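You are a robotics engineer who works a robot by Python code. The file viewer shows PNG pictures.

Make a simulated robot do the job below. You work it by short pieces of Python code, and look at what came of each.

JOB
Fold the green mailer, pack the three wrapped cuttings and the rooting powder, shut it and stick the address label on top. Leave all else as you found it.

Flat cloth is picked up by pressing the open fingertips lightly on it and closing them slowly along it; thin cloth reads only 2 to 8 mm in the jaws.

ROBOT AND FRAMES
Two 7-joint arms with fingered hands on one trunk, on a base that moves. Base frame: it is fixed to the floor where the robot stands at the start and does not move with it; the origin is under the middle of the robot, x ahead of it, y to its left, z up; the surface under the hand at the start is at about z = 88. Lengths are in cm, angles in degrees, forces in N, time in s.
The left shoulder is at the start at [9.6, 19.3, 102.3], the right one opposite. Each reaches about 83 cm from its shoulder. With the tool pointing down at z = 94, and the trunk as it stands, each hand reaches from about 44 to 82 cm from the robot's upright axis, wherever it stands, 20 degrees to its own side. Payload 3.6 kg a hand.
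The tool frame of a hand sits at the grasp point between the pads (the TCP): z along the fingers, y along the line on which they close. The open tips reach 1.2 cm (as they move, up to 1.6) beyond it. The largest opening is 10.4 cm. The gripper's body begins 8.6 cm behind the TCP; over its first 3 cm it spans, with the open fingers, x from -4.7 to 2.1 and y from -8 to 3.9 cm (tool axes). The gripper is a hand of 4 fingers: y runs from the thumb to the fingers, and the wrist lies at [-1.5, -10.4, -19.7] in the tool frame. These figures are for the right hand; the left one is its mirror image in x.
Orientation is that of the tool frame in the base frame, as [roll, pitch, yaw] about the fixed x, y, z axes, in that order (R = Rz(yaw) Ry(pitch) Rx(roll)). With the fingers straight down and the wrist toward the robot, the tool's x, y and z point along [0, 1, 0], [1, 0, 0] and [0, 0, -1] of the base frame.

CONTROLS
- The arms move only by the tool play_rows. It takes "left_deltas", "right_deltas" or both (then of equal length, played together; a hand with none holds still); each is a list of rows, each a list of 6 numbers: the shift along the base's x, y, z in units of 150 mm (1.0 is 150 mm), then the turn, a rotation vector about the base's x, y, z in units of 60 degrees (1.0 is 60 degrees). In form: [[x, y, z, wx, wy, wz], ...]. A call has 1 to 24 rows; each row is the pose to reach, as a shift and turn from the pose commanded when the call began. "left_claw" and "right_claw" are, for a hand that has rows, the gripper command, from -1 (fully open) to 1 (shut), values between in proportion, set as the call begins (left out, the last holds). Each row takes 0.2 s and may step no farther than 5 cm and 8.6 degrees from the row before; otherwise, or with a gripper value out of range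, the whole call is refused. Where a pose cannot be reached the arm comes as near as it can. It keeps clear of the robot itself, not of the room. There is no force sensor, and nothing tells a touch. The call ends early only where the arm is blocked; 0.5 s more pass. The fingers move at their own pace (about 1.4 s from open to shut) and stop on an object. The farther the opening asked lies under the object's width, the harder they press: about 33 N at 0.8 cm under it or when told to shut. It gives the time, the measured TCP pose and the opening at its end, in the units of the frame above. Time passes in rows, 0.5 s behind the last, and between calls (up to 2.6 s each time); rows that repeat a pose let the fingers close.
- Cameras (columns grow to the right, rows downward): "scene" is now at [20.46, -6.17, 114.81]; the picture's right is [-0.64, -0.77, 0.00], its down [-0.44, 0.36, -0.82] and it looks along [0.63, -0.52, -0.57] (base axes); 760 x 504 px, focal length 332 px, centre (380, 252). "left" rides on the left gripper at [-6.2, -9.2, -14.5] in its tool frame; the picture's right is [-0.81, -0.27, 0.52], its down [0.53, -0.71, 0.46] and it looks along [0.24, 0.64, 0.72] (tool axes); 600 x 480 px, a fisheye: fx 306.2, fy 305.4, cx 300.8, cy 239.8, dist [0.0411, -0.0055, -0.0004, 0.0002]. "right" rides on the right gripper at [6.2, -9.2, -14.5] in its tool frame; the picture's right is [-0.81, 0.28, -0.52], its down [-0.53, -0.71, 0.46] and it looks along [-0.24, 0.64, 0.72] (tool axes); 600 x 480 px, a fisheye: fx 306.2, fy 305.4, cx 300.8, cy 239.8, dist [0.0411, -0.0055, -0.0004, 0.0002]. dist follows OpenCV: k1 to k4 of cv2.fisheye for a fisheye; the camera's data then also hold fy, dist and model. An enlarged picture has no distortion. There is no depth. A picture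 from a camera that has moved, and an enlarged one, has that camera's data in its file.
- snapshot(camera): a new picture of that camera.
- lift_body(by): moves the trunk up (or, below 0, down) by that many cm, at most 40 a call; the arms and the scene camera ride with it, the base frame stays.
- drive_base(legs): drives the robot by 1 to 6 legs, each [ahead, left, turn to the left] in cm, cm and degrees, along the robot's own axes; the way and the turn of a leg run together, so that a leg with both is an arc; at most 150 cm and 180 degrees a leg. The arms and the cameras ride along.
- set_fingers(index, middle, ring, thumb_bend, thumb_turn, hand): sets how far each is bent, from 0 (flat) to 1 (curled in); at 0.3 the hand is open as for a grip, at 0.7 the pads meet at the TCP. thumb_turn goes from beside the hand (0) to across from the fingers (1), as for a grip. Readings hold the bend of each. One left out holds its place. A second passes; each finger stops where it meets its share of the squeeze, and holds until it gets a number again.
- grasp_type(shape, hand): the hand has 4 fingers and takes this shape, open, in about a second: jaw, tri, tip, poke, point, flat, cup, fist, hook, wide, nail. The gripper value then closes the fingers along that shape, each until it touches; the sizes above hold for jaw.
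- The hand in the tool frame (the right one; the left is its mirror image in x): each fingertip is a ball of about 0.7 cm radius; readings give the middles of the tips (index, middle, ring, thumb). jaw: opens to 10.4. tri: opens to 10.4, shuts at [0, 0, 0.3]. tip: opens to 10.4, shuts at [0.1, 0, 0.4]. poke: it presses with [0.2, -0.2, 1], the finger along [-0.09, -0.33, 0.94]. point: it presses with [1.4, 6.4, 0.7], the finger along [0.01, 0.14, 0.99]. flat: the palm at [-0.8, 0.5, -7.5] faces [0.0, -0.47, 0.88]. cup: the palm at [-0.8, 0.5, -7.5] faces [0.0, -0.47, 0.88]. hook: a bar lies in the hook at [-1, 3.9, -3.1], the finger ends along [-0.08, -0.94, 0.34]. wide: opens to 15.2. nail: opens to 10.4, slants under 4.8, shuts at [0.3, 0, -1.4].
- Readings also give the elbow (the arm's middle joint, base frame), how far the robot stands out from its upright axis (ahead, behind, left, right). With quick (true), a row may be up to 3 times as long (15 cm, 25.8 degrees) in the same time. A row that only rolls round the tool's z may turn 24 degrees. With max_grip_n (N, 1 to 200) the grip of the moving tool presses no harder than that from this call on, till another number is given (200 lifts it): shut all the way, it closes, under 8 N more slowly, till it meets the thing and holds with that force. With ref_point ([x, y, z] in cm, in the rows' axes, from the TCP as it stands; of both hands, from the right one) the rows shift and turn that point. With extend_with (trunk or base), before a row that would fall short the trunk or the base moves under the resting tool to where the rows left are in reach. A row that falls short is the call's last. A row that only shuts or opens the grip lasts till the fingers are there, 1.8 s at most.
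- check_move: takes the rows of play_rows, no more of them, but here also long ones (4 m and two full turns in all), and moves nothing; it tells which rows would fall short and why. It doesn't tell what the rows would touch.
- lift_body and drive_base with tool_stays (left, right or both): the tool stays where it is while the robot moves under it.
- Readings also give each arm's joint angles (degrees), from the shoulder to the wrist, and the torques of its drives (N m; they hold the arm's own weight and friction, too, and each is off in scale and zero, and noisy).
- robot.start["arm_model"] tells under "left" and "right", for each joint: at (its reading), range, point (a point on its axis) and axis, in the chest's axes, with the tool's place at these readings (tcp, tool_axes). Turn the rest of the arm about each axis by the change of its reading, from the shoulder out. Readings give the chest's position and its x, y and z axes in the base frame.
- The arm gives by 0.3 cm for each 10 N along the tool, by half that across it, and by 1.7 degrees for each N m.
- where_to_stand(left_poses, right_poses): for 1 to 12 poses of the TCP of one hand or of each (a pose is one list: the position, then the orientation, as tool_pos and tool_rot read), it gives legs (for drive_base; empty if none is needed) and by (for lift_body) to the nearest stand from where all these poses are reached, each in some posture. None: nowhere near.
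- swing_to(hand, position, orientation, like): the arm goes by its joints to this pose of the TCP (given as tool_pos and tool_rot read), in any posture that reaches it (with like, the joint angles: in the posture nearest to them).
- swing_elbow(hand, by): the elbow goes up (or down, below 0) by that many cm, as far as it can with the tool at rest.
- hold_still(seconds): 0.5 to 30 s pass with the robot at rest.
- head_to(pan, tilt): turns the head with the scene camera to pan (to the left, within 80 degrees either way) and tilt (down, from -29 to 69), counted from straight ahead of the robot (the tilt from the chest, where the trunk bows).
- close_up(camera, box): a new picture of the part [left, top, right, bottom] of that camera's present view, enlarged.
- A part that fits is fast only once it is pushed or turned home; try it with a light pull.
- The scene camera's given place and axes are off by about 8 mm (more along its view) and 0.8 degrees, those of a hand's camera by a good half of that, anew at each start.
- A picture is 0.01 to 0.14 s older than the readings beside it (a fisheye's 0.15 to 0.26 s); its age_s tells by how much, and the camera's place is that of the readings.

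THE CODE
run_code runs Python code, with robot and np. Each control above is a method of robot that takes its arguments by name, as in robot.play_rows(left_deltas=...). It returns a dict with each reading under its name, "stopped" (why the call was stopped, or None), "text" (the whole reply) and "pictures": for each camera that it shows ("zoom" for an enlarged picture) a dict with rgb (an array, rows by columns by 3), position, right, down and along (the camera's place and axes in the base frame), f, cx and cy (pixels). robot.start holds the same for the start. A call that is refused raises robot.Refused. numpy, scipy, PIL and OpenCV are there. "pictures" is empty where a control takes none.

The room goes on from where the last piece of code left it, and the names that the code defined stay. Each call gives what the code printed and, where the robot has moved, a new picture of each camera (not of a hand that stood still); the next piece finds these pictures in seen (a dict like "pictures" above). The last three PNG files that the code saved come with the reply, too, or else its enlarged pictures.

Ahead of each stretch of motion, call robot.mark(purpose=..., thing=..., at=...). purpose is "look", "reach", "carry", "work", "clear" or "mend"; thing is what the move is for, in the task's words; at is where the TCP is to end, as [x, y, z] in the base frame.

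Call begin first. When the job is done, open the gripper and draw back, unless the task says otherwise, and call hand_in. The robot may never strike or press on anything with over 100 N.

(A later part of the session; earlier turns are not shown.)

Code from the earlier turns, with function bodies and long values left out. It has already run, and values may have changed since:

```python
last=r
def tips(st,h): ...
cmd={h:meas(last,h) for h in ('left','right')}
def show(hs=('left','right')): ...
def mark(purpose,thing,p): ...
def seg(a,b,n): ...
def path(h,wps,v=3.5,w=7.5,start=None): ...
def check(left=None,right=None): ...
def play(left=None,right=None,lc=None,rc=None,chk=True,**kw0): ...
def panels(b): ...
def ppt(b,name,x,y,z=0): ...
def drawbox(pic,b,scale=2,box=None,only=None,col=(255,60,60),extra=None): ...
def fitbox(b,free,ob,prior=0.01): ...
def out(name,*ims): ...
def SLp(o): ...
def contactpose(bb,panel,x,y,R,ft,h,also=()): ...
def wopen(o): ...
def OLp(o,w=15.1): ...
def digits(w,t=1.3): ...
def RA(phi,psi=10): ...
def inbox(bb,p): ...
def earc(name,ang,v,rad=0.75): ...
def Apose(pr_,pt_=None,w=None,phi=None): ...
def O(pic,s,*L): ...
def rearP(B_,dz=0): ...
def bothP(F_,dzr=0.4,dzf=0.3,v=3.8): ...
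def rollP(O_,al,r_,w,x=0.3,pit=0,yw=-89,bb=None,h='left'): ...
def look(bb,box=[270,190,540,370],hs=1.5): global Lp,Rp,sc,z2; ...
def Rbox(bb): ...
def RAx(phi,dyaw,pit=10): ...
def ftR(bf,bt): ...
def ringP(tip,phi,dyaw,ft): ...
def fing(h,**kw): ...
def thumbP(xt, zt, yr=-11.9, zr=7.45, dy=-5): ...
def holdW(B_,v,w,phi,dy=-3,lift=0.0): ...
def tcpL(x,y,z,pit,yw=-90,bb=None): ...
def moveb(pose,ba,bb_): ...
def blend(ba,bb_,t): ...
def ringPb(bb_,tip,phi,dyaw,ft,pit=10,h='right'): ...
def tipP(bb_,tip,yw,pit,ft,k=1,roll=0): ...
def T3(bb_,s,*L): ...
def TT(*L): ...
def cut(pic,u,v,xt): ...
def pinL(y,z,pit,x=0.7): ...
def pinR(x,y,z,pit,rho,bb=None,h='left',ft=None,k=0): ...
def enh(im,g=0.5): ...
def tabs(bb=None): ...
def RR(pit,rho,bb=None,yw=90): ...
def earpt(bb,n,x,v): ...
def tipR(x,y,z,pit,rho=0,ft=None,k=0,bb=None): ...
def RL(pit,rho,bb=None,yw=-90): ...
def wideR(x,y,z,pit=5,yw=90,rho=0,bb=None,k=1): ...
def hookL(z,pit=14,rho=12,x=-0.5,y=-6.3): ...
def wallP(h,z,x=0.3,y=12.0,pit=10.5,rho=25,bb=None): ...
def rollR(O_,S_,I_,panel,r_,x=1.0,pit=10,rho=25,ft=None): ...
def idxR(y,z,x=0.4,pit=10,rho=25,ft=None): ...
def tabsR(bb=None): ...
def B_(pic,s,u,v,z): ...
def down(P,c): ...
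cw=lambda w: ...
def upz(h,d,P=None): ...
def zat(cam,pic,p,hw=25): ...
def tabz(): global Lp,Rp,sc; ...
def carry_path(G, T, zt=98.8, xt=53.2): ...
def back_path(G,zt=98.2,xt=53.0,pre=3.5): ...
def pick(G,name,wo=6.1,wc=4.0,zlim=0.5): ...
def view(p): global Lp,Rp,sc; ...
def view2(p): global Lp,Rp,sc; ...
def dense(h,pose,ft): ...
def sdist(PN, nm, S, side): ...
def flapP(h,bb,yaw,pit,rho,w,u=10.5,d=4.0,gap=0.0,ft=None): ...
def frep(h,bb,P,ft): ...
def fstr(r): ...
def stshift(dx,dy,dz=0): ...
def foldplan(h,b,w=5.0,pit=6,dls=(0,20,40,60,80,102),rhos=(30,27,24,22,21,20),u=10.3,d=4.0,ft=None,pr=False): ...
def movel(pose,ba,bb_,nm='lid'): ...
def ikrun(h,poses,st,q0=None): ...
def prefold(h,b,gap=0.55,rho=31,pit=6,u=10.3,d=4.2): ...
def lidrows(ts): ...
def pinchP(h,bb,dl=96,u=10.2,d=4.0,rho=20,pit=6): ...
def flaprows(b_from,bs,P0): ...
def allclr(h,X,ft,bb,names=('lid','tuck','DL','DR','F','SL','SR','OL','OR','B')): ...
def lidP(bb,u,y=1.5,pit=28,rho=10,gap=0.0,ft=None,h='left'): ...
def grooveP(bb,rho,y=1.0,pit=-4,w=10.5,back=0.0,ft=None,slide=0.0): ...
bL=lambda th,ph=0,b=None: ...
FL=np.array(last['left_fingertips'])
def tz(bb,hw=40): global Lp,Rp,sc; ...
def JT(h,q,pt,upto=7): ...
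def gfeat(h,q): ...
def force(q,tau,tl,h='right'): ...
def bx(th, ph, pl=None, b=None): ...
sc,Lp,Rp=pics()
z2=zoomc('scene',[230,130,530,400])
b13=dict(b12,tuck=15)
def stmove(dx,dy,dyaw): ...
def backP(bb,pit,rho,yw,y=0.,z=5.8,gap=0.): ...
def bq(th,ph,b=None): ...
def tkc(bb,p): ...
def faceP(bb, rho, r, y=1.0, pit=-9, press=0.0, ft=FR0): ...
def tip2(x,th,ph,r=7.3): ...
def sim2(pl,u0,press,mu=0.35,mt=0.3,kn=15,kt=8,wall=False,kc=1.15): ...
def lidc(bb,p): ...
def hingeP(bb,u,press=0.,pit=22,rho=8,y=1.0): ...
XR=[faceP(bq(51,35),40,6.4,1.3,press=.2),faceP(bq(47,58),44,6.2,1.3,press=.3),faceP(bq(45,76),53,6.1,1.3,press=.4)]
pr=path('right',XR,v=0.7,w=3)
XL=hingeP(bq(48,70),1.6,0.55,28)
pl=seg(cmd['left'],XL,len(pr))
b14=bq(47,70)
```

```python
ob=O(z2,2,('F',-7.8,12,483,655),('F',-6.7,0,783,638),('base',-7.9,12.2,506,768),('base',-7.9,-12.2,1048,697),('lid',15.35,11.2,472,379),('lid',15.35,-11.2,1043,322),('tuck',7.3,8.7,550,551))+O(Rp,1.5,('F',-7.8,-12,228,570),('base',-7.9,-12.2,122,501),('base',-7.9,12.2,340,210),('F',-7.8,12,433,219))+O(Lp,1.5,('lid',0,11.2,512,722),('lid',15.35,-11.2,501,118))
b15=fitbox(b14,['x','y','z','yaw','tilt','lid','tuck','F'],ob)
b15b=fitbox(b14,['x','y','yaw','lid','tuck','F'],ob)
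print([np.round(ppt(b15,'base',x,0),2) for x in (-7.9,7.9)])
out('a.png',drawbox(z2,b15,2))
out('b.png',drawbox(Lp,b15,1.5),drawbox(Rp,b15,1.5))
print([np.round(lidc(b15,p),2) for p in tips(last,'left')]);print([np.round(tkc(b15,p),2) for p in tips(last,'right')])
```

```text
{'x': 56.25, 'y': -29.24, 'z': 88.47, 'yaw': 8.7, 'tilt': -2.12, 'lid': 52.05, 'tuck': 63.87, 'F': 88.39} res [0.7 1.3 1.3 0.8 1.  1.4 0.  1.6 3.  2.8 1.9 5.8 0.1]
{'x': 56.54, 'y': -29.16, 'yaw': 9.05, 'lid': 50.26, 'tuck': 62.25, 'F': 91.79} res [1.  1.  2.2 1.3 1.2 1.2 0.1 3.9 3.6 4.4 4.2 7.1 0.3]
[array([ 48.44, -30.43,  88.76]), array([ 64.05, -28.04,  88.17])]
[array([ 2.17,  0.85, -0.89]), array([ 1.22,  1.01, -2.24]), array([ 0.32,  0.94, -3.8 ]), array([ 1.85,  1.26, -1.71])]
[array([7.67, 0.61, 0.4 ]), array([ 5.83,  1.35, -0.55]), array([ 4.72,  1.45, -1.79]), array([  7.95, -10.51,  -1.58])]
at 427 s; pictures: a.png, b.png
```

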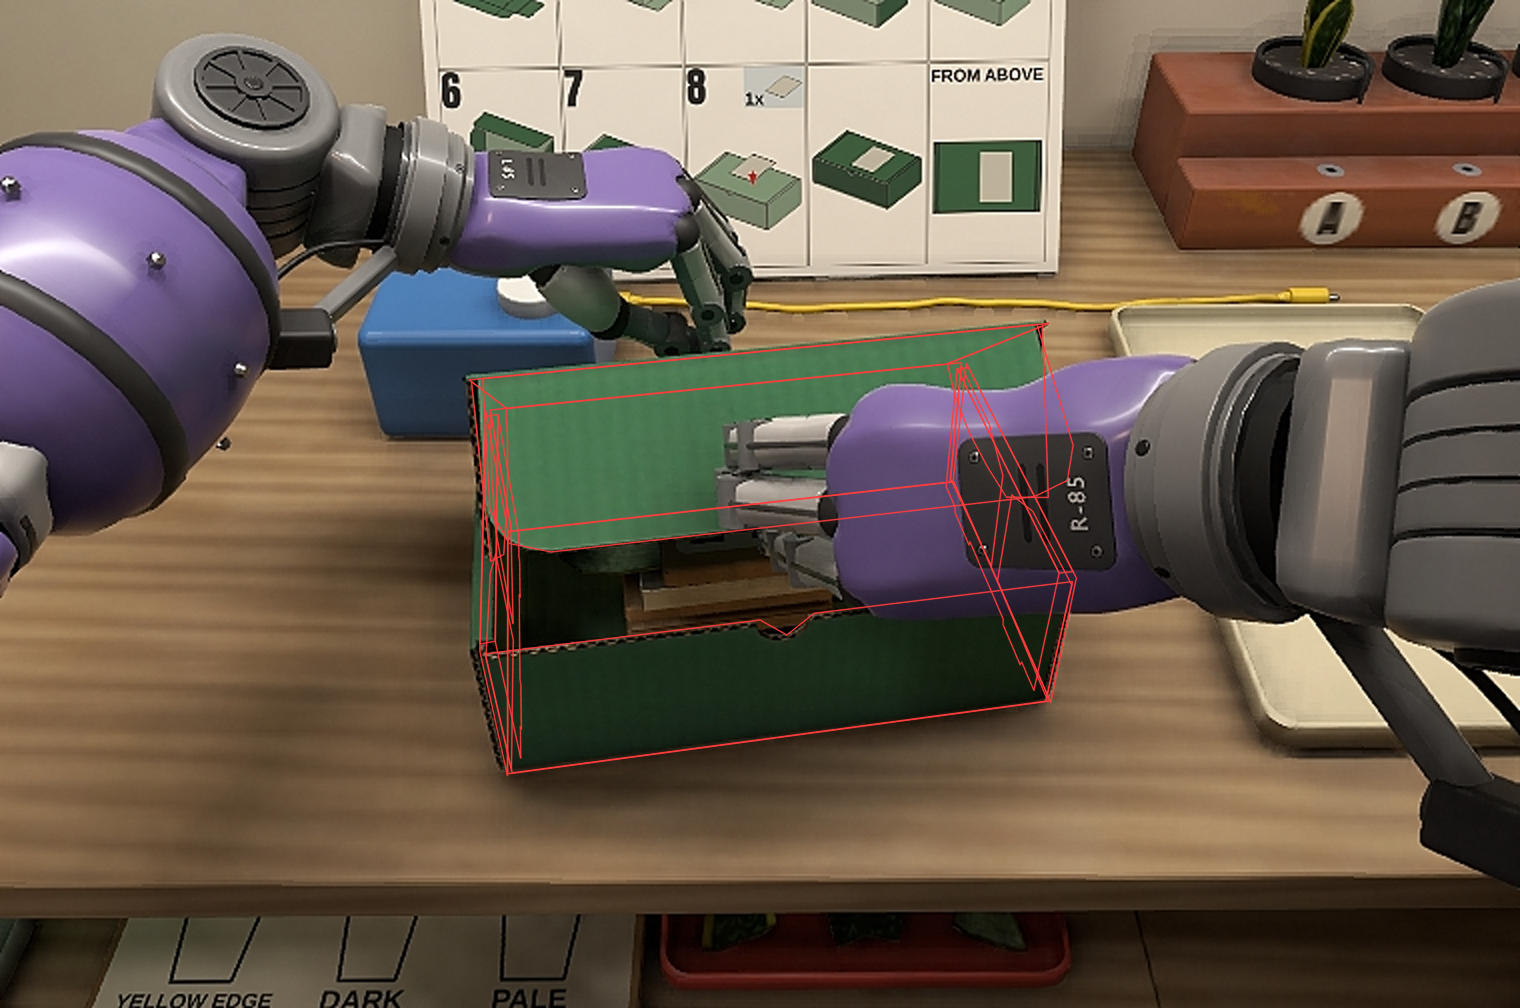

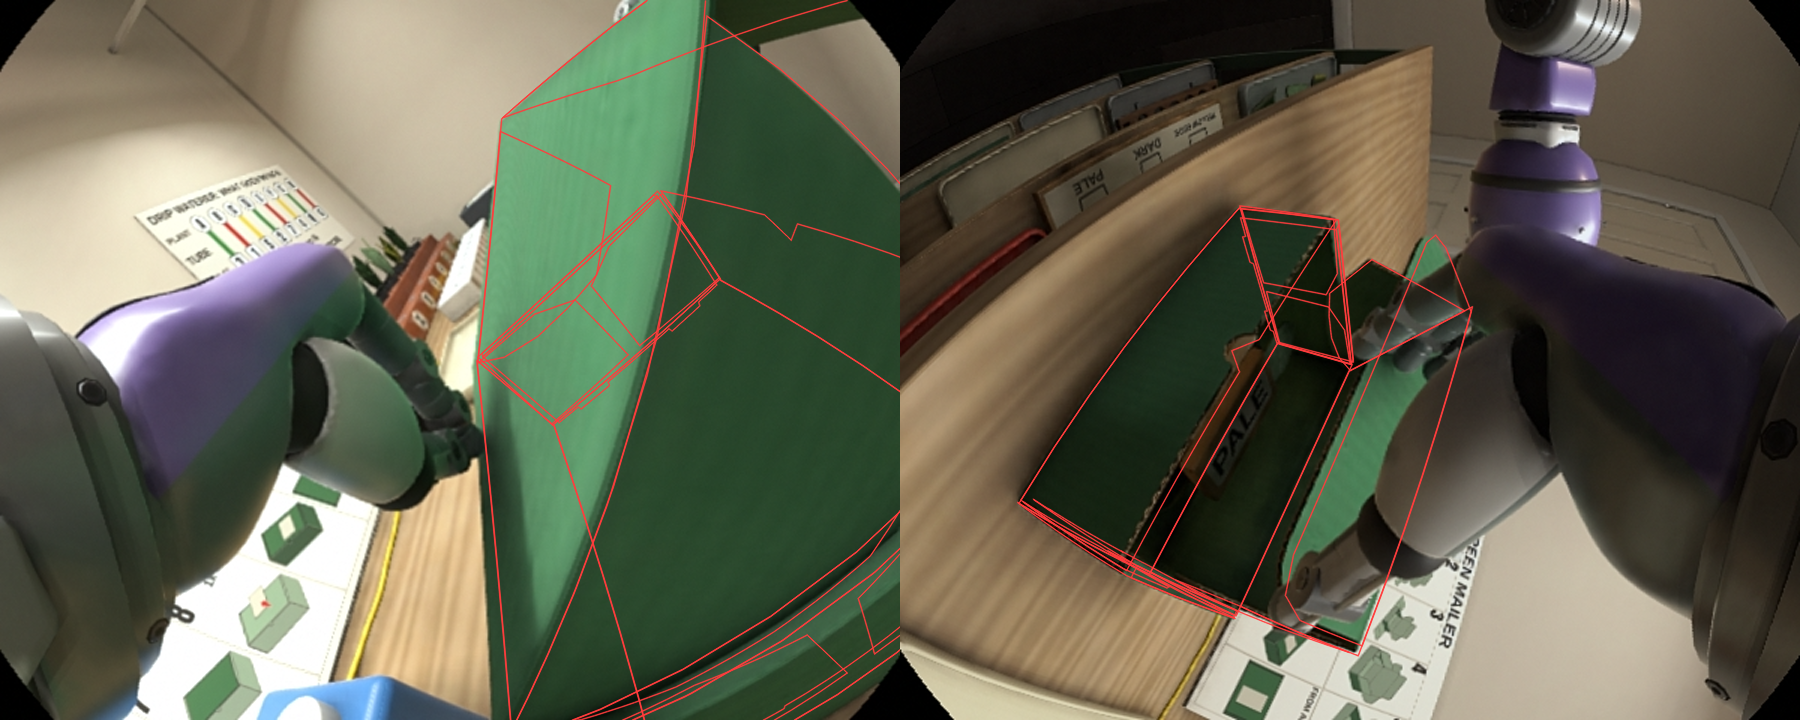

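```python
b16=dict(b13,x=56.25,y=-29.24,yaw=8.8,F=88)
ex=np.array([np.cos(np.radians(8.8)),np.sin(np.radians(8.8)),0]); ez=np.array([0,0,1.])
FRm=np.array([[0.75,5.5,0.4],[-1.25,6.0,0.45],[-2.91,6.04,0.],[-0.01,-6.01,0.1]])
def tgt(th,ph,rho,r,Fx,Fz,y=1.35,b=None,ft=FRm):
    p,R=faceP(bq(th,ph,b or b16),rho,r,y,press=0.1,ft=ft); return p+(Fx*ex+Fz*ez)/22.,R
print(np.round(tgt(48,66,53,5.8,11,-6)[0],2),np.round(cmd['right'][0],2))
XR=[tgt(47,82,61,5.8,14,-8),tgt(48,97,65,5.7,16.5,-8.5)]
pr=path('right',XR,v=0.6,w=3)
XL=(cmd['left'][0]-0.55*ex+0.1*ez,cmd['left'][1])
pl=seg(cmd['left'],XL,len(pr))
print(len(pr),[np.round(x[0],1) for x in XR],np.round(XL[0],2))
mark('work','tuck flap of the green mailer',XR[-1][0])
play(left=pl,right=pr)
show()
b17=bq(48,97,b16)
print([np.round(tkc(b17,p),2) for p in tips(last,'right')]); print(last['right_fingertips'])
print(force(last['right_joint angles'],last['right_joint torques'],np.array([-1.2,5.9,0.4])))
look(b17,[230,130,530,400])
```

```text
[ 46.86 -35.25 104.17] [ 47.19 -35.35 104.01]
7 [array([ 47.8, -35.1, 102.6]), array([ 48.9, -34.9, 101.1])] [ 63.11 -26.88  97.79]
left tcp [ 63.55 -26.81  98.12] dev [0.44 0.07 0.33] rot dev [-0.25 -0.34  0.41] w 0.01 bend [0.71, 0.71, 0.71, 0.75, 1.0]
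   tips [[63.1, -27.3, 97.9], [64.6, -26.9, 98.1], [66.3, -26.7, 98.7], [63.8, -26.8, 98.1]]
   q [85.0, 16.5, -39.4, 47.6, 101.8, -67.9, -79.5] tau [13.83, 0.08, 1.05, 3.74, 0.3, -1.93, 0.09] elbow [ 32.2   -3.09 109.04]
right tcp [ 48.66 -34.69 101.1 ] dev [-0.23  0.25 -0.01] rot dev [0.52 0.28 0.68] w 10.31 bend [0.32, 0.31, 0.3, 0.34, 0.97]
   tips [[48.6, -29.1, 100.1], [49.2, -28.8, 101.5], [49.7, -28.5, 103.4], [48.9, -40.7, 101.4]]
   q [87.3, 54.7, -83.4, 132.2, 11.7, -41.2, -12.5] tau [11.87, 3.16, 8.3, -0.62, -0.99, -0.81, 0.05] elbow [ 22.53 -72.25 112.99]
[array([7.56, 1.27, 0.03]), array([ 5.98,  1.5 , -0.28]), array([ 4.14,  1.74, -0.86]), array([  7.32, -10.19,  -1.95])]
[[0.61, 5.6, 0.36], [-1.0, 5.83, 0.29], [-2.91, 6.04, 0.0], [-0.01, -6.01, 0.1]]
(array([ 7.4, -0.4, -1.5]), array([ 0.4,  1.3,  1.2, -3.1, -0.5, -1.3,  0. ]))
at 429 s; pictures: scene, right, left, a.png, b.png
```

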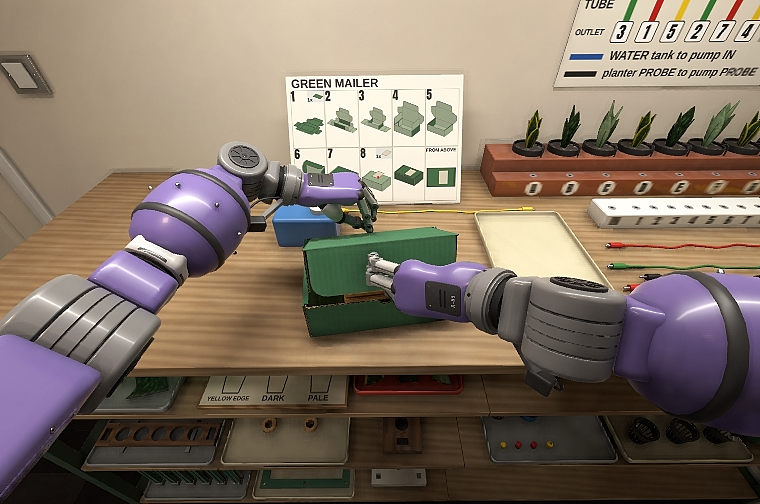

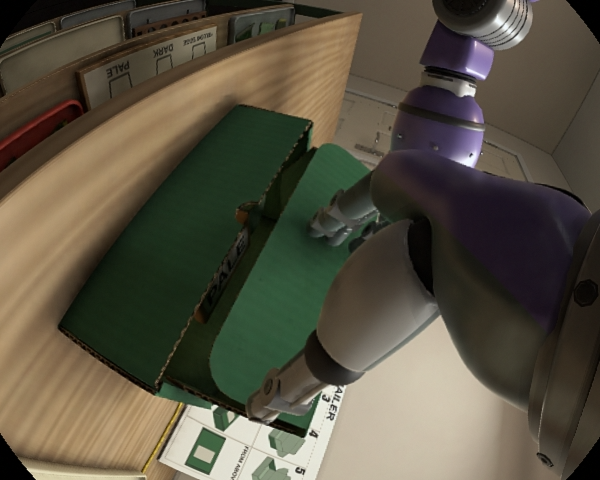

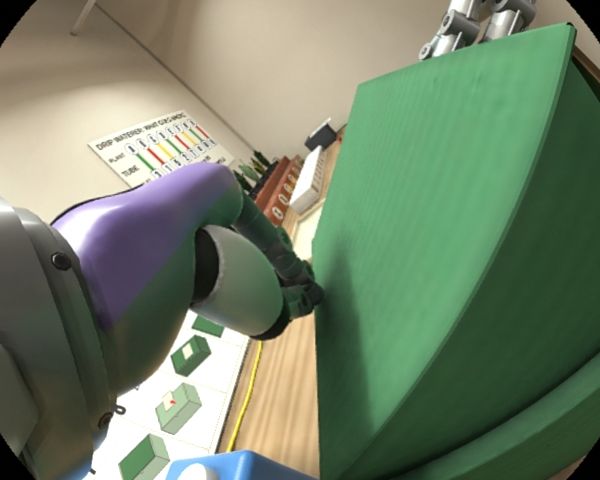

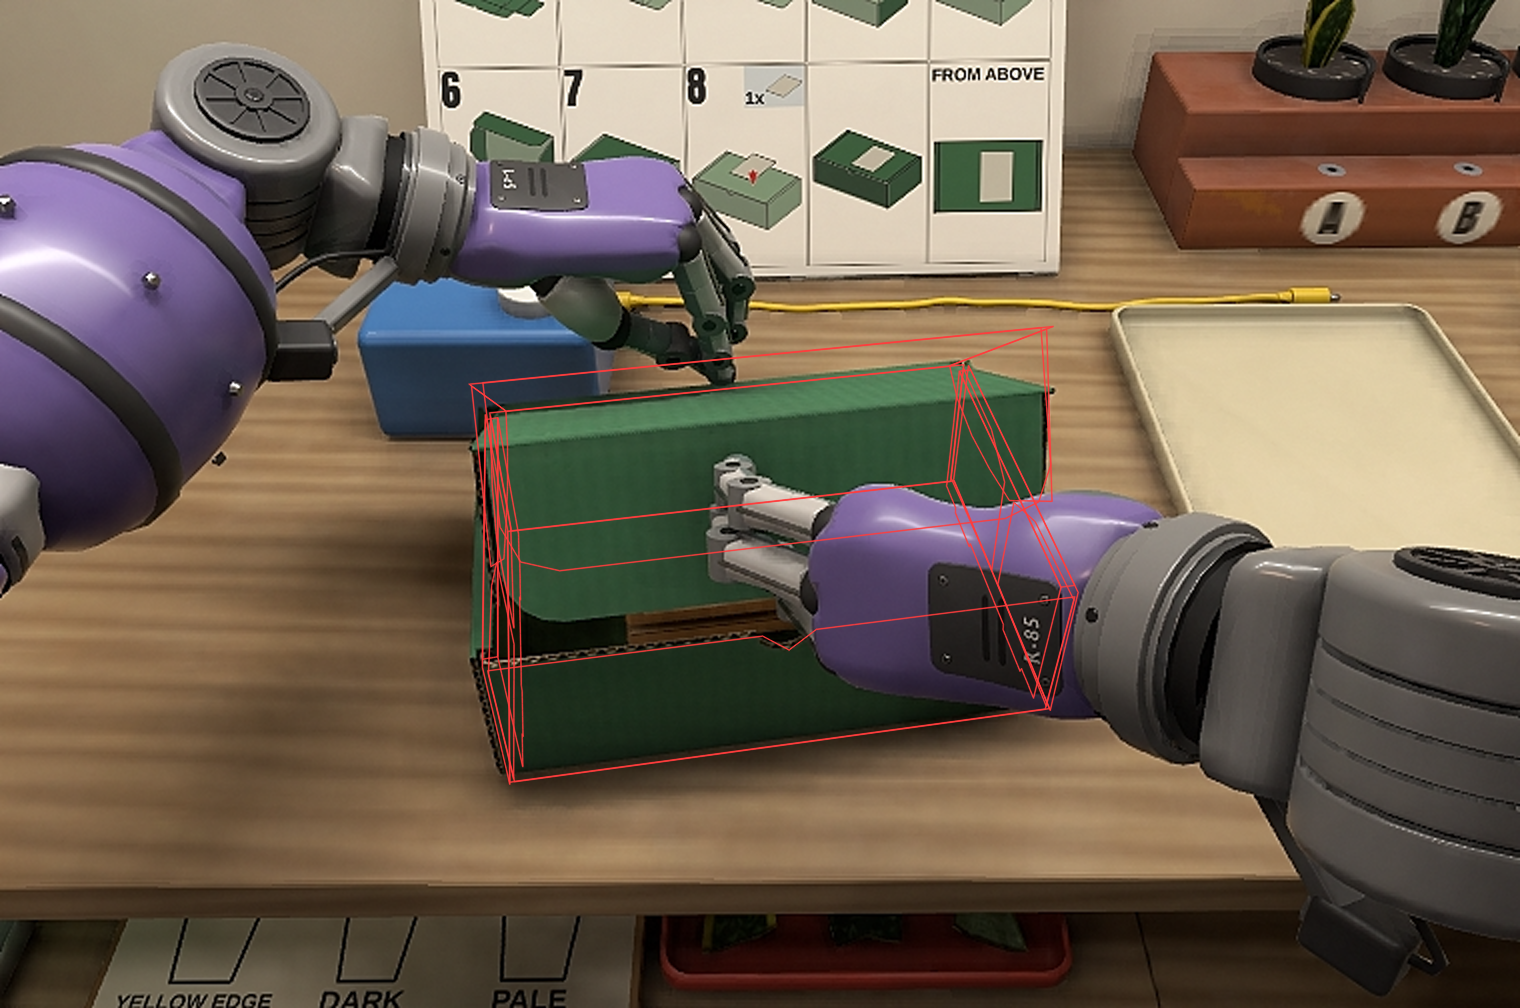

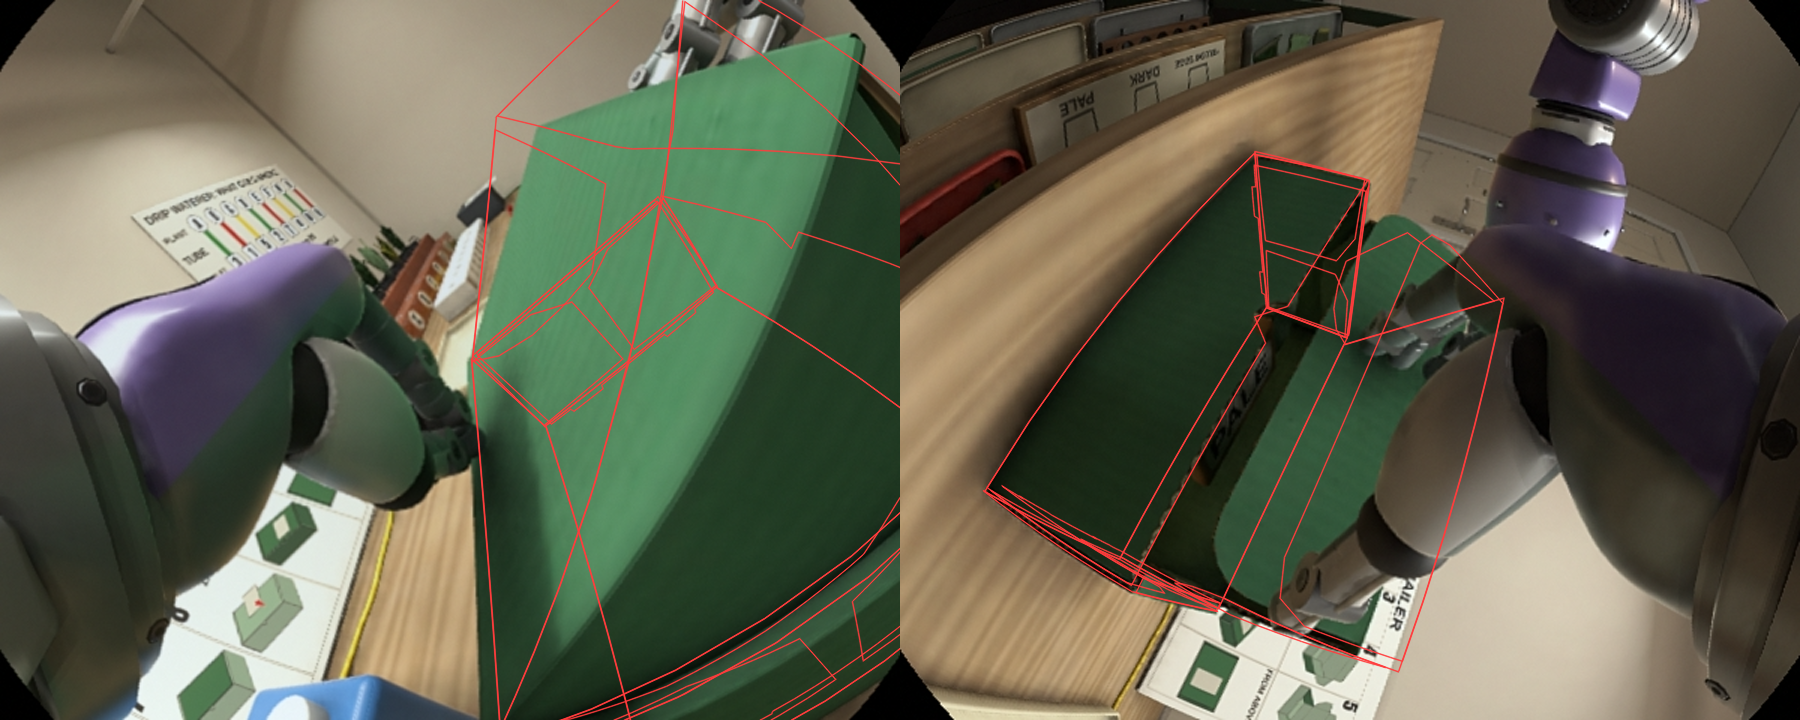

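```python
ob=O(z2,2,('F',-7.8,12,486,666),('base',-7.9,12.2,508,775),('lid',15.35,11.2,474,448),('lid',15.35,-11.2,1048,391),('tuck',7.3,8.7,565,621))+O(Rp,1.5,('F',-7.8,-12,238,584),('base',-7.9,-12.2,92,490),('base',-7.9,12.2,362,156),('F',-7.8,12,467,183),('tuck',7.3,-8.7,316,522))+O(Lp,1.5,('lid',15.35,11.2,856,38),('lid',15.35,-11.2,538,128))
b18=fitbox(dict(b17,lid=62,tuck=85),['x','y','z','yaw','tilt','lid','tuck','F'],ob)
print([np.round(ppt(b18,'base',x,0),2) for x in (-7.9,7.9)])
out('a.png',drawbox(z2,b18,2))
out('b.png',drawbox(Lp,b18,1.5),drawbox(Rp,b18,1.5))
print([np.round(lidc(b18,p),2) for p in tips(last,'left')]);print([np.round(tkc(b18,p),2) for p in tips(last,'right')])
print([np.round(inbox(b18,ppt(b18,'tuck',r,0)),2) for r in (0,7.3)],np.round(inbox(b18,ppt(b18,'F',-7.8,5)),2),[np.round(inbox(b18,p),2) for p in tips(last,'right')])
```

```text
{'x': 56.56, 'y': -29.08, 'z': 88.35, 'yaw': 8.71, 'tilt': 0.19, 'lid': 59.98, 'tuck': 98.31, 'F': 87.98} res [1.3 0.8 0.3 1.6 0.6 0.3 1.4 3.7 1.4 0.6 0.5 0.9]
[array([ 48.75, -30.27,  88.33]), array([ 64.36, -27.88,  88.38])]
[array([ 2.1 ,  0.78, -0.67]), array([ 0.88,  0.94, -1.72]), array([-0.29,  0.87, -3.1 ]), array([ 1.59,  1.19, -1.32])]
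[array([ 5.04,  1.14, -1.06]), array([ 3.43,  1.37, -1.05]), array([ 1.51,  1.62, -1.25]), array([  4.4 , -10.32,  -2.93])]
[array([-4.84, -0.  , 15.94]), array([-7.78, -0.  ,  9.25])] [-8.17  5.    7.8 ] [array([-7.84,  1.14, 11.75]), array([-7.18,  1.37, 13.22]), array([-6.6 ,  1.62, 15.06]), array([ -9.29, -10.32,  13.09])]
at 429 s; pictures: a.png, b.png
```

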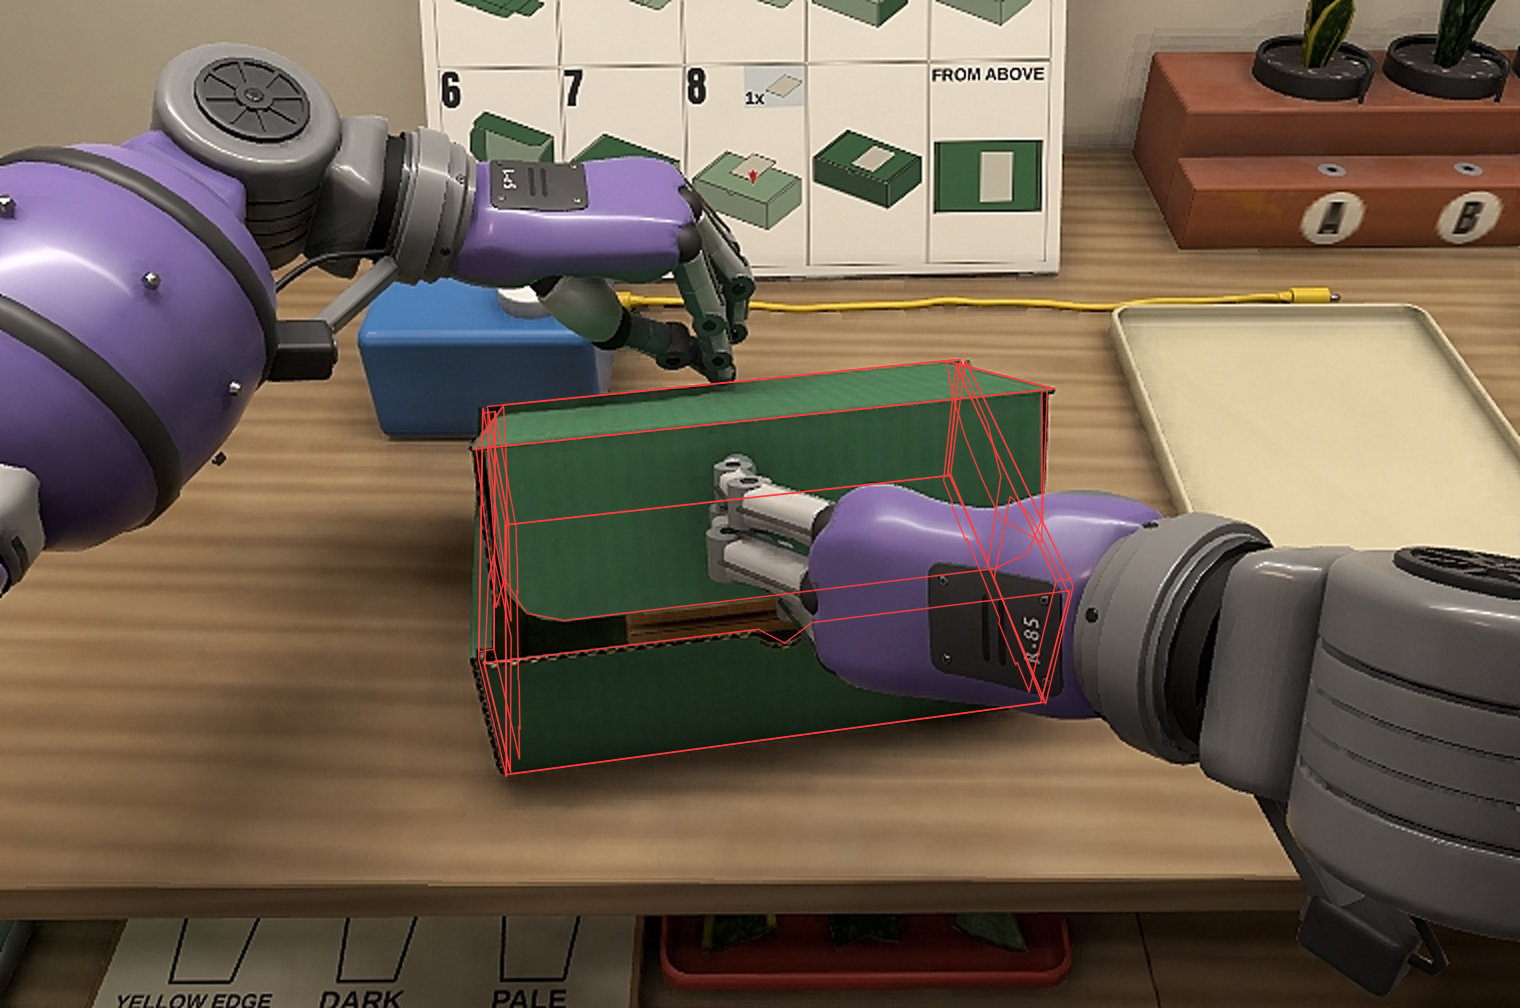

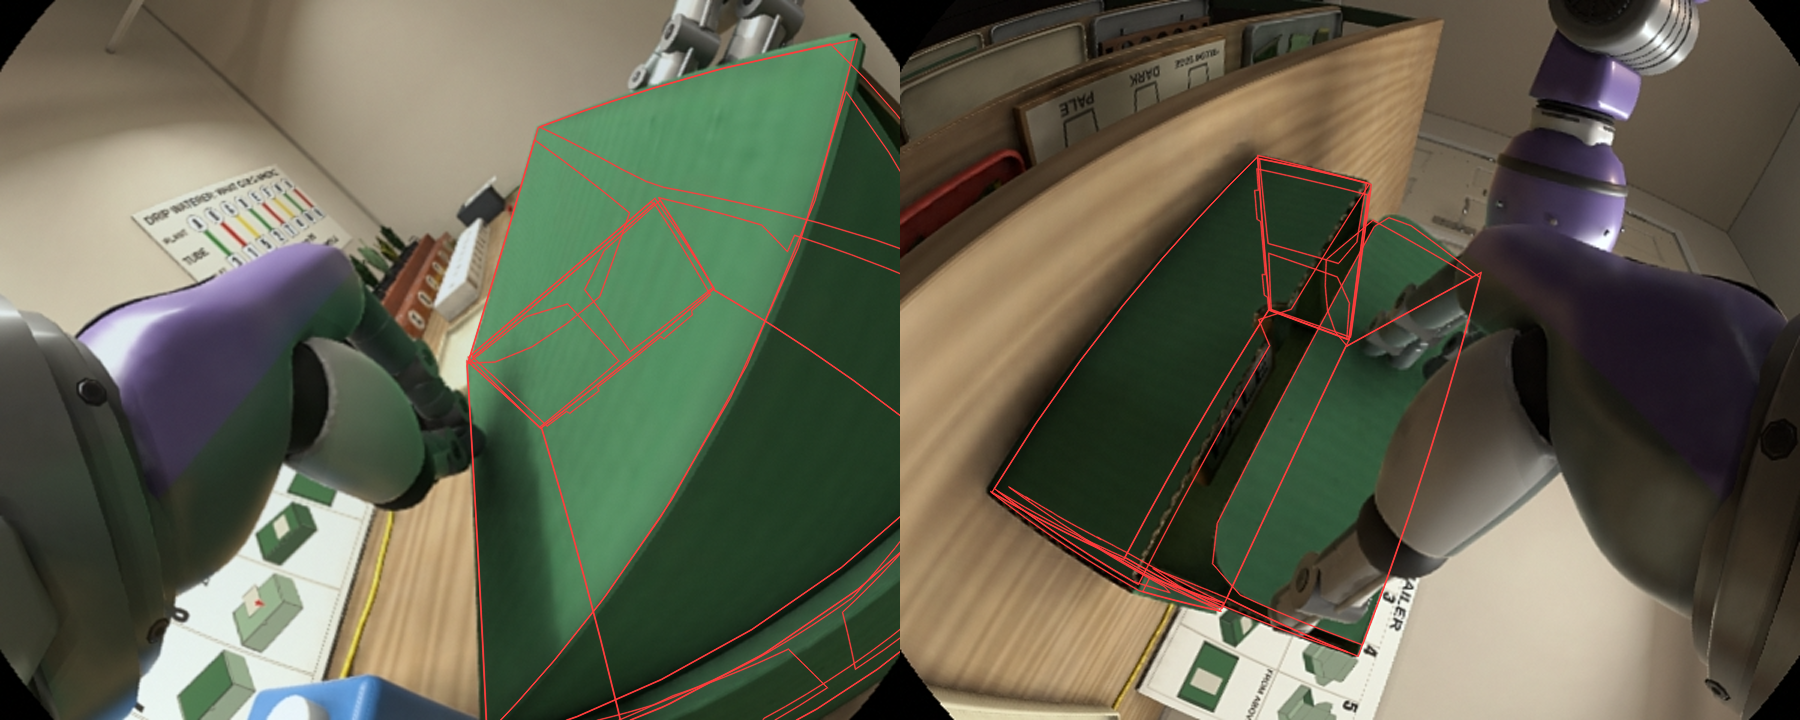

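```python
b19=dict(b18,z=88.3,tilt=0)
FRn=np.array(last['right_fingertips'])
def faceQ(bb,rho,r,y=1.37,pit=-9,ft=FRn):
    R=RR(pit,rho,bb); T=panels(bb)['tuck'][0]
    loc=(ft-ft[1])@R.T@T[:3,:3]; low=loc[:3,2].max()
    return (T@np.r_[r,y,-1.0-low,1])[:3]-R@ft[1],R
off=cmd['right'][0]-faceQ(bq(58,98.3,b19),65,3.43)[0]; print(off)
pl2=[(58.5,103,71,3.4),(59.5,108,77,3.4),(63,107,80,3.4),(67.3,102.5,80,3.4)]
XR=[]
for t,p,rh,r in pl2:
    bb=bq(t,p,b19); P,R=faceQ(bb,rh,r); XR.append((P+off+0.15*ex,R))
    print(np.round(P,1),np.round(inbox(bb,ppt(bb,'tuck',7.3,0)),2),[np.round(tkc(bb,P+R@f),1).tolist() for f in FRn],allclr('right',(P,R),FRn,bb))
for o in ikrun('right',XR,last): print(o)
pr=path('right',XR,v=0.5,w=3); print(len(pr)); check(right=pr)
```

```text
[ 0.22 -0.26  0.02]
[ 48.9 -34.6 100.7] [-7.23 -0.    8.89] [[5.0, 1.1, -1.0], [3.4, 1.4, -1.0], [1.5, 1.6, -1.3], [4.4, -10.3, -3.1]] ['lid:f2_100 1.2', 'tuck:f0_100 0.1']
[ 49.1 -34.6 100.1] [-6.63 -0.    8.46] [[5.0, 1.1, -1.0], [3.4, 1.4, -1.0], [1.5, 1.6, -1.3], [4.4, -10.3, -3.1]] ['lid:f2_100 1.2', 'tuck:f0_100 0.1']
[ 48.8 -34.7  99.1] [-6.77 -0.    7.57] [[5.0, 1.1, -1.0], [3.4, 1.4, -1.0], [1.5, 1.6, -1.3], [4.4, -10.3, -3.1]] ['lid:f2_100 1.2', 'tuck:f0_100 0.1']
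[ 48.3 -34.7  98.1] [-7.28 -0.    6.53] [[5.0, 1.1, -1.0], [3.4, 1.4, -1.0], [1.5, 1.6, -1.3], [4.4, -10.3, -3.1]] ['lid:f2_100 1.3', 'tuck:f0_100 0.1', 'F:f0_100 0.5']
(array([ 79,  54, -79, 131,  -1, -40, -11]), np.float64(0.0), array([ 21, -72, 111]))
(array([ 71,  53, -76, 130, -14, -37,  -9]), np.float64(0.0), array([ 20, -72, 108]))
(array([ 65,  53, -73, 128, -22, -35,  -7]), np.float64(0.0), array([ 19, -72, 106]))
(array([ 62,  53, -72, 128, -25, -34,  -6]), np.float64(0.0), array([ 18, -72, 106]))
11
at 429 s; pictures: scene
```

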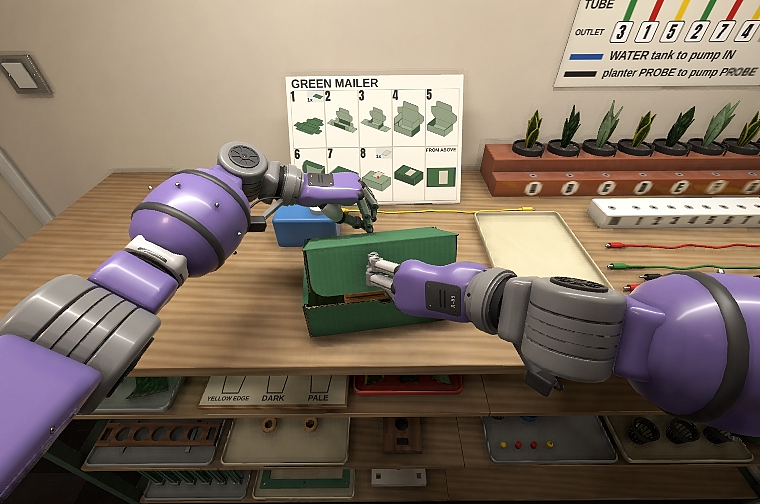

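```python
n0=len(path('right',XR[:2],v=0.5,w=3))
XL=(cmd['left'][0]-0.15*ex-0.3*ez,cmd['left'][1])
pl=[cmd['left']]*n0+seg(cmd['left'],XL,len(pr)-n0)
mark('work','tuck flap of the green mailer (into the box)',XR[-1][0])
play(left=pl,right=pr)
show()
b20=bq(67.3,102.5,b19)
print([np.round(tkc(b20,p),2) for p in tips(last,'right')]); print(last['right_fingertips'])
print(force(last['right_joint angles'],last['right_joint torques'],np.array([-0.3,5.9,0.4])))
look(b20,[230,130,530,400])
```

```text
left tcp [ 63.27 -27.13  98.05] dev [ 0.31 -0.23  0.56] rot dev [-0.26 -0.24  0.21] w 0.01 bend [0.71, 0.71, 0.71, 0.75, 1.0]
   tips [[62.8, -27.6, 97.7], [64.3, -27.2, 98.0], [66.1, -27.0, 98.6], [63.5, -27.1, 98.1]]
   q [84.4, 16.7, -39.4, 48.5, 101.7, -67.8, -79.2] tau [13.59, -0.55, 0.61, 3.56, 0.01, -1.39, 0.02] elbow [ 31.69  -2.86 108.78]
right tcp [ 48.52 -35.    98.38] dev [-0.2  -0.03  0.28] rot dev [-0.02 -0.    0.5 ] w 10.42 bend [0.32, 0.29, 0.3, 0.34, 0.97]
   tips [[48.8, -29.6, 97.6], [49.1, -29.0, 99.2], [49.0, -28.9, 101.1], [48.7, -41.0, 98.5]]
   q [65.4, 53.4, -75.6, 128.1, -26.2, -34.8, -2.8] tau [10.32, 3.26, 6.78, 2.87, -0.34, -0.25, 0.02] elbow [ 18.54 -72.17 106.56]
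[array([ 4.69,  0.66, -0.92]), array([ 3.06,  1.24, -0.86]), array([ 1.18,  1.34, -1.28]), array([  4.07, -10.59,  -2.95])]
[[0.6, 5.42, 0.44], [-1.03, 6.0, 0.42], [-2.91, 6.04, 0.0], [-0.01, -6.01, 0.1]]
(array([ 4. ,  1.5, -1.8]), array([ 0.2,  0.1,  0.3, -1.3,  0.2, -0.4, -0. ]))
at 432 s; pictures: scene, right, a.png, b.png
```

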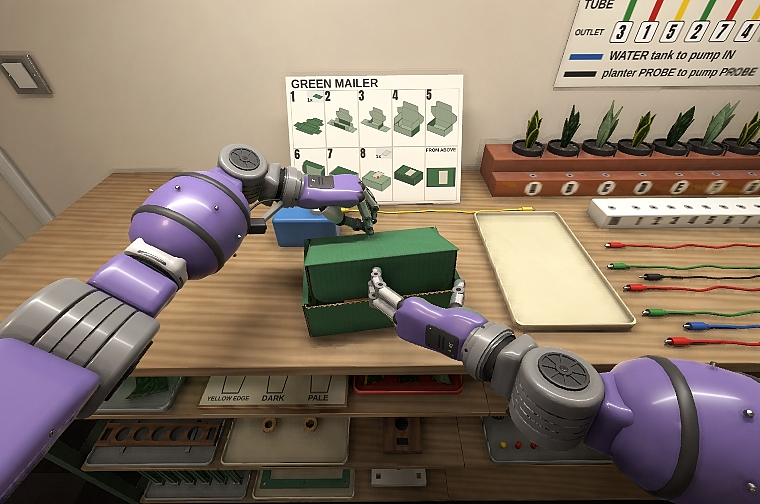

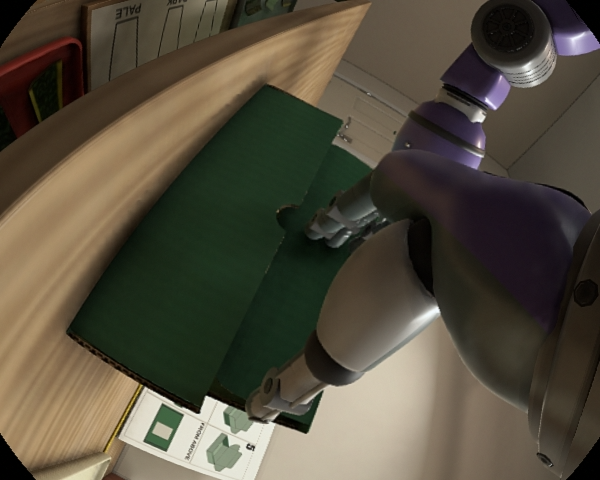

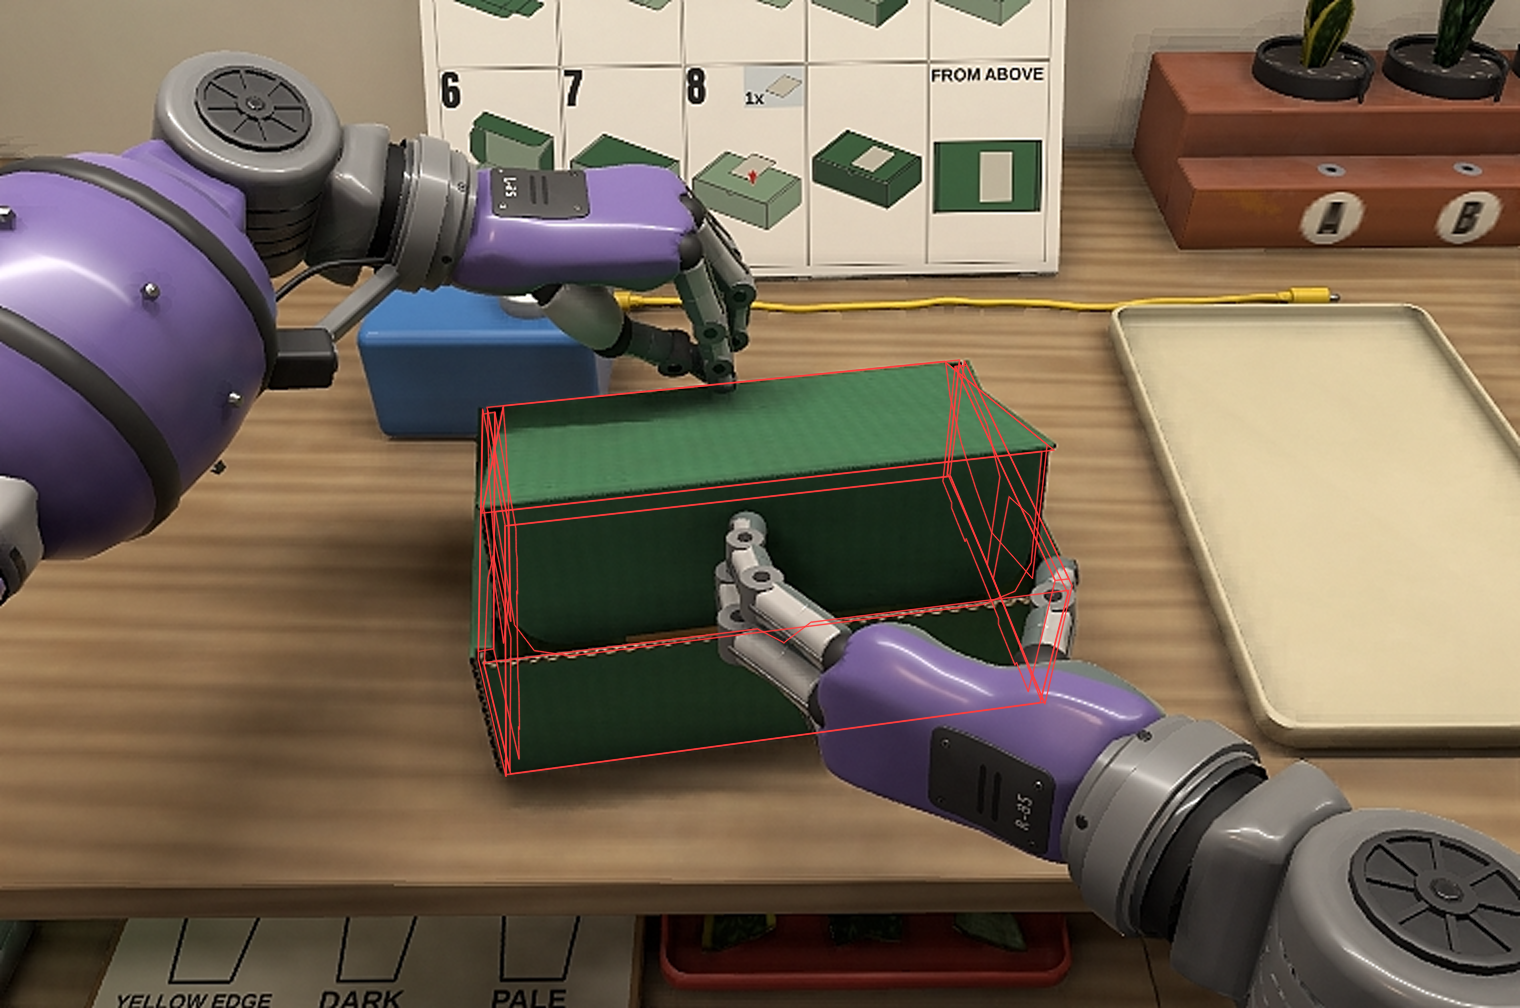

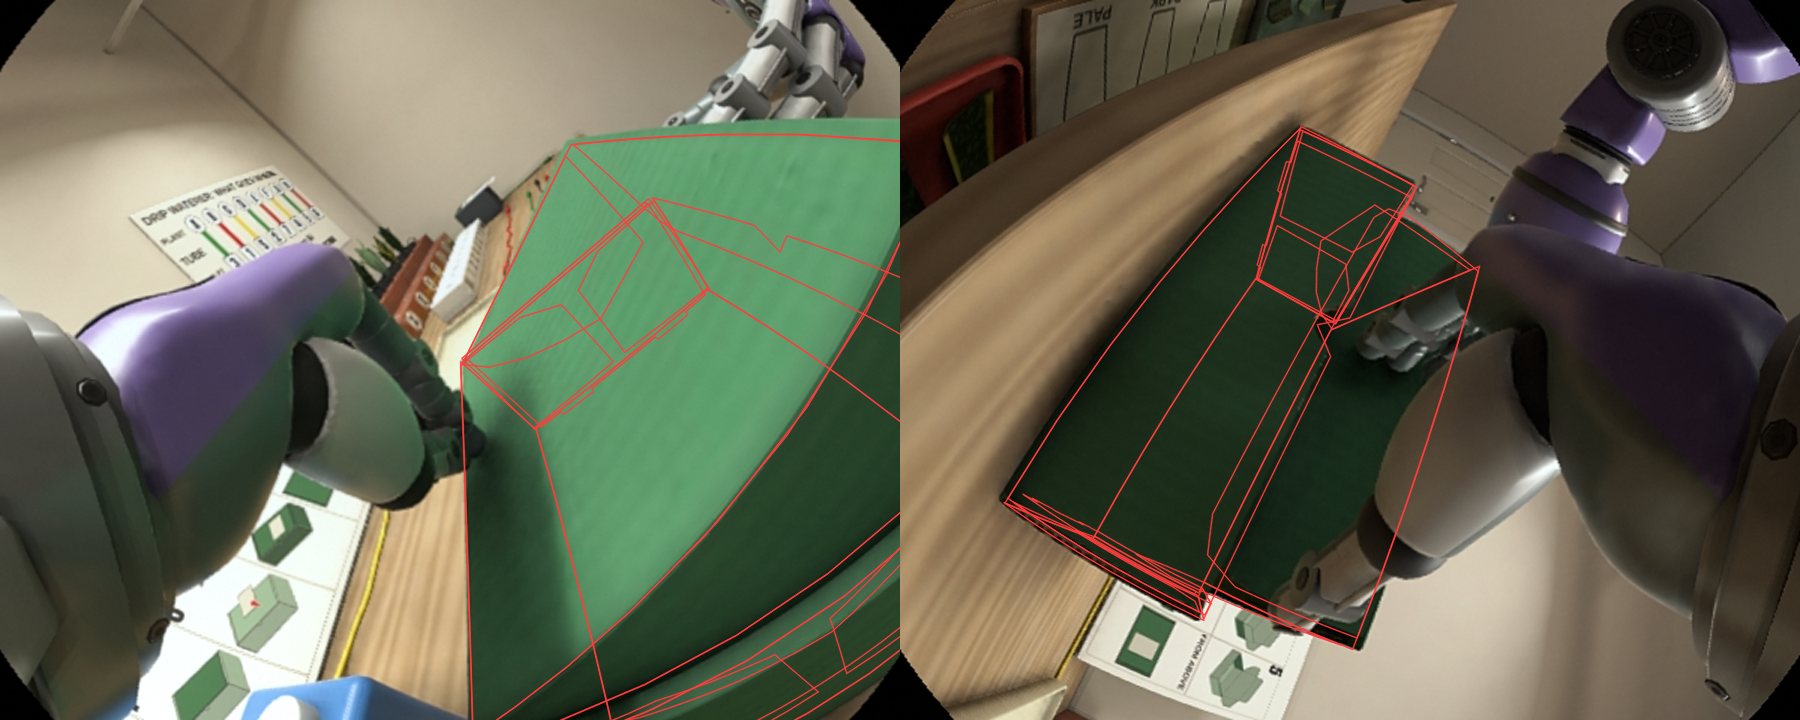

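```python
print([np.round(lidc(b20,p),2) for p in tips(last,'left')])
A_=[hingeP(bq(67,102,b19),3.2,0.35,28),hingeP(bq(67.5,102,b19),7,0.2,28),hingeP(bq(68.5,102,b19),11,0.2,28)]
B2=[hingeP(bq(t,95,b19),u,pr_,28) for t,u,pr_ in [(72,11.4,.2),(78,11.6,.2),(84,11.8,.25),(90,12,.6)]]
p1=path('left',A_,v=1.3); p2=path('left',B2,v=0.8,start=A_[-1])
pL=p1+p2
P0,R0_=cmd['right']
XRo=[(P0-1.6*ex+0.0*ez,R0_),(P0-4.5*ex+1.5*ez,RR(-9,72,b19))]
pR=[cmd['right']]*(len(p1)-1)+seg(cmd['right'],XRo[0],2)+seg(XRo[0],XRo[1],3)
print(len(p1),len(p2),len(pR),np.round(B2[-1][0],2))
for o in ikrun('right',XRo,last)+ikrun('left',[A_[-1],B2[-1]],last): print(o)
mark('work','lid of the green mailer (press it shut)',B2[-1][0])
play(left=pL,right=pR)
show()
b21=bq(90,88,b19)
print([np.round(lidc(b21,p),2) for p in tips(last,'left')])
look(b21,[230,130,530,400])
```

```text
[array([ 2.3 ,  0.51, -0.81]), array([ 0.93,  0.65, -1.71]), array([-0.45,  0.58, -2.88]), array([ 1.69,  0.91, -1.42])]
8 9 12 [ 53.12 -28.19  96.73]
(array([ 62,  54, -75, 131, -28, -36,  -3]), np.float64(0.0), array([ 17, -72, 106]))
(array([ 69,  58, -77, 140, -10, -43, -10]), np.float64(0.0), array([ 18, -74, 109]))
(array([ 74,  28, -39,  84,  97, -63, -57]), np.float64(0.0), array([ 27,   3, 106]))
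(array([ 67,  29, -39,  87,  95, -60, -60]), np.float64(0.0), array([ 25,   3, 103]))
left tcp [ 53.28 -28.41  96.79] dev [ 0.16 -0.22  0.06] rot dev [-0.02  0.1   0.19] w 0.01 bend [0.71, 0.71, 0.71, 0.77, 1.0]
   tips [[52.8, -28.7, 96.5], [54.4, -28.5, 96.7], [56.1, -28.3, 97.3], [53.4, -28.6, 97.0]]
   q [69.4, 30.9, -42.9, 86.5, 98.0, -57.0, -60.3] tau [14.4, 2.32, 4.46, 3.15, 0.04, -0.11, -0.19] elbow [ 25.35   4.06 104.25]
right tcp [ 44.57 -35.92  99.58] dev [ 0.3  -0.26 -0.02] rot dev [ 0.17 -0.08 -0.23] w 10.42 bend [0.31, 0.3, 0.3, 0.34, 0.97]
   tips [[44.7, -30.4, 98.7], [45.3, -30.0, 100.3], [45.5, -29.8, 102.1], [44.7, -41.9, 99.8]]
   q [71.9, 58.4, -80.4, 139.0, -11.7, -43.1, -6.8] tau [8.88, 2.76, 6.33, 3.67, -0.59, 0.29, 0.06] elbow [ 18.26 -73.45 109.77]
[array([11.86,  0.97, -0.41]), array([10.18,  0.88, -0.65]), array([ 8.54,  0.82, -1.21]), array([11.18,  0.96, -0.91])]
at 436 s; pictures: scene, right, left, a.png, b.png
```

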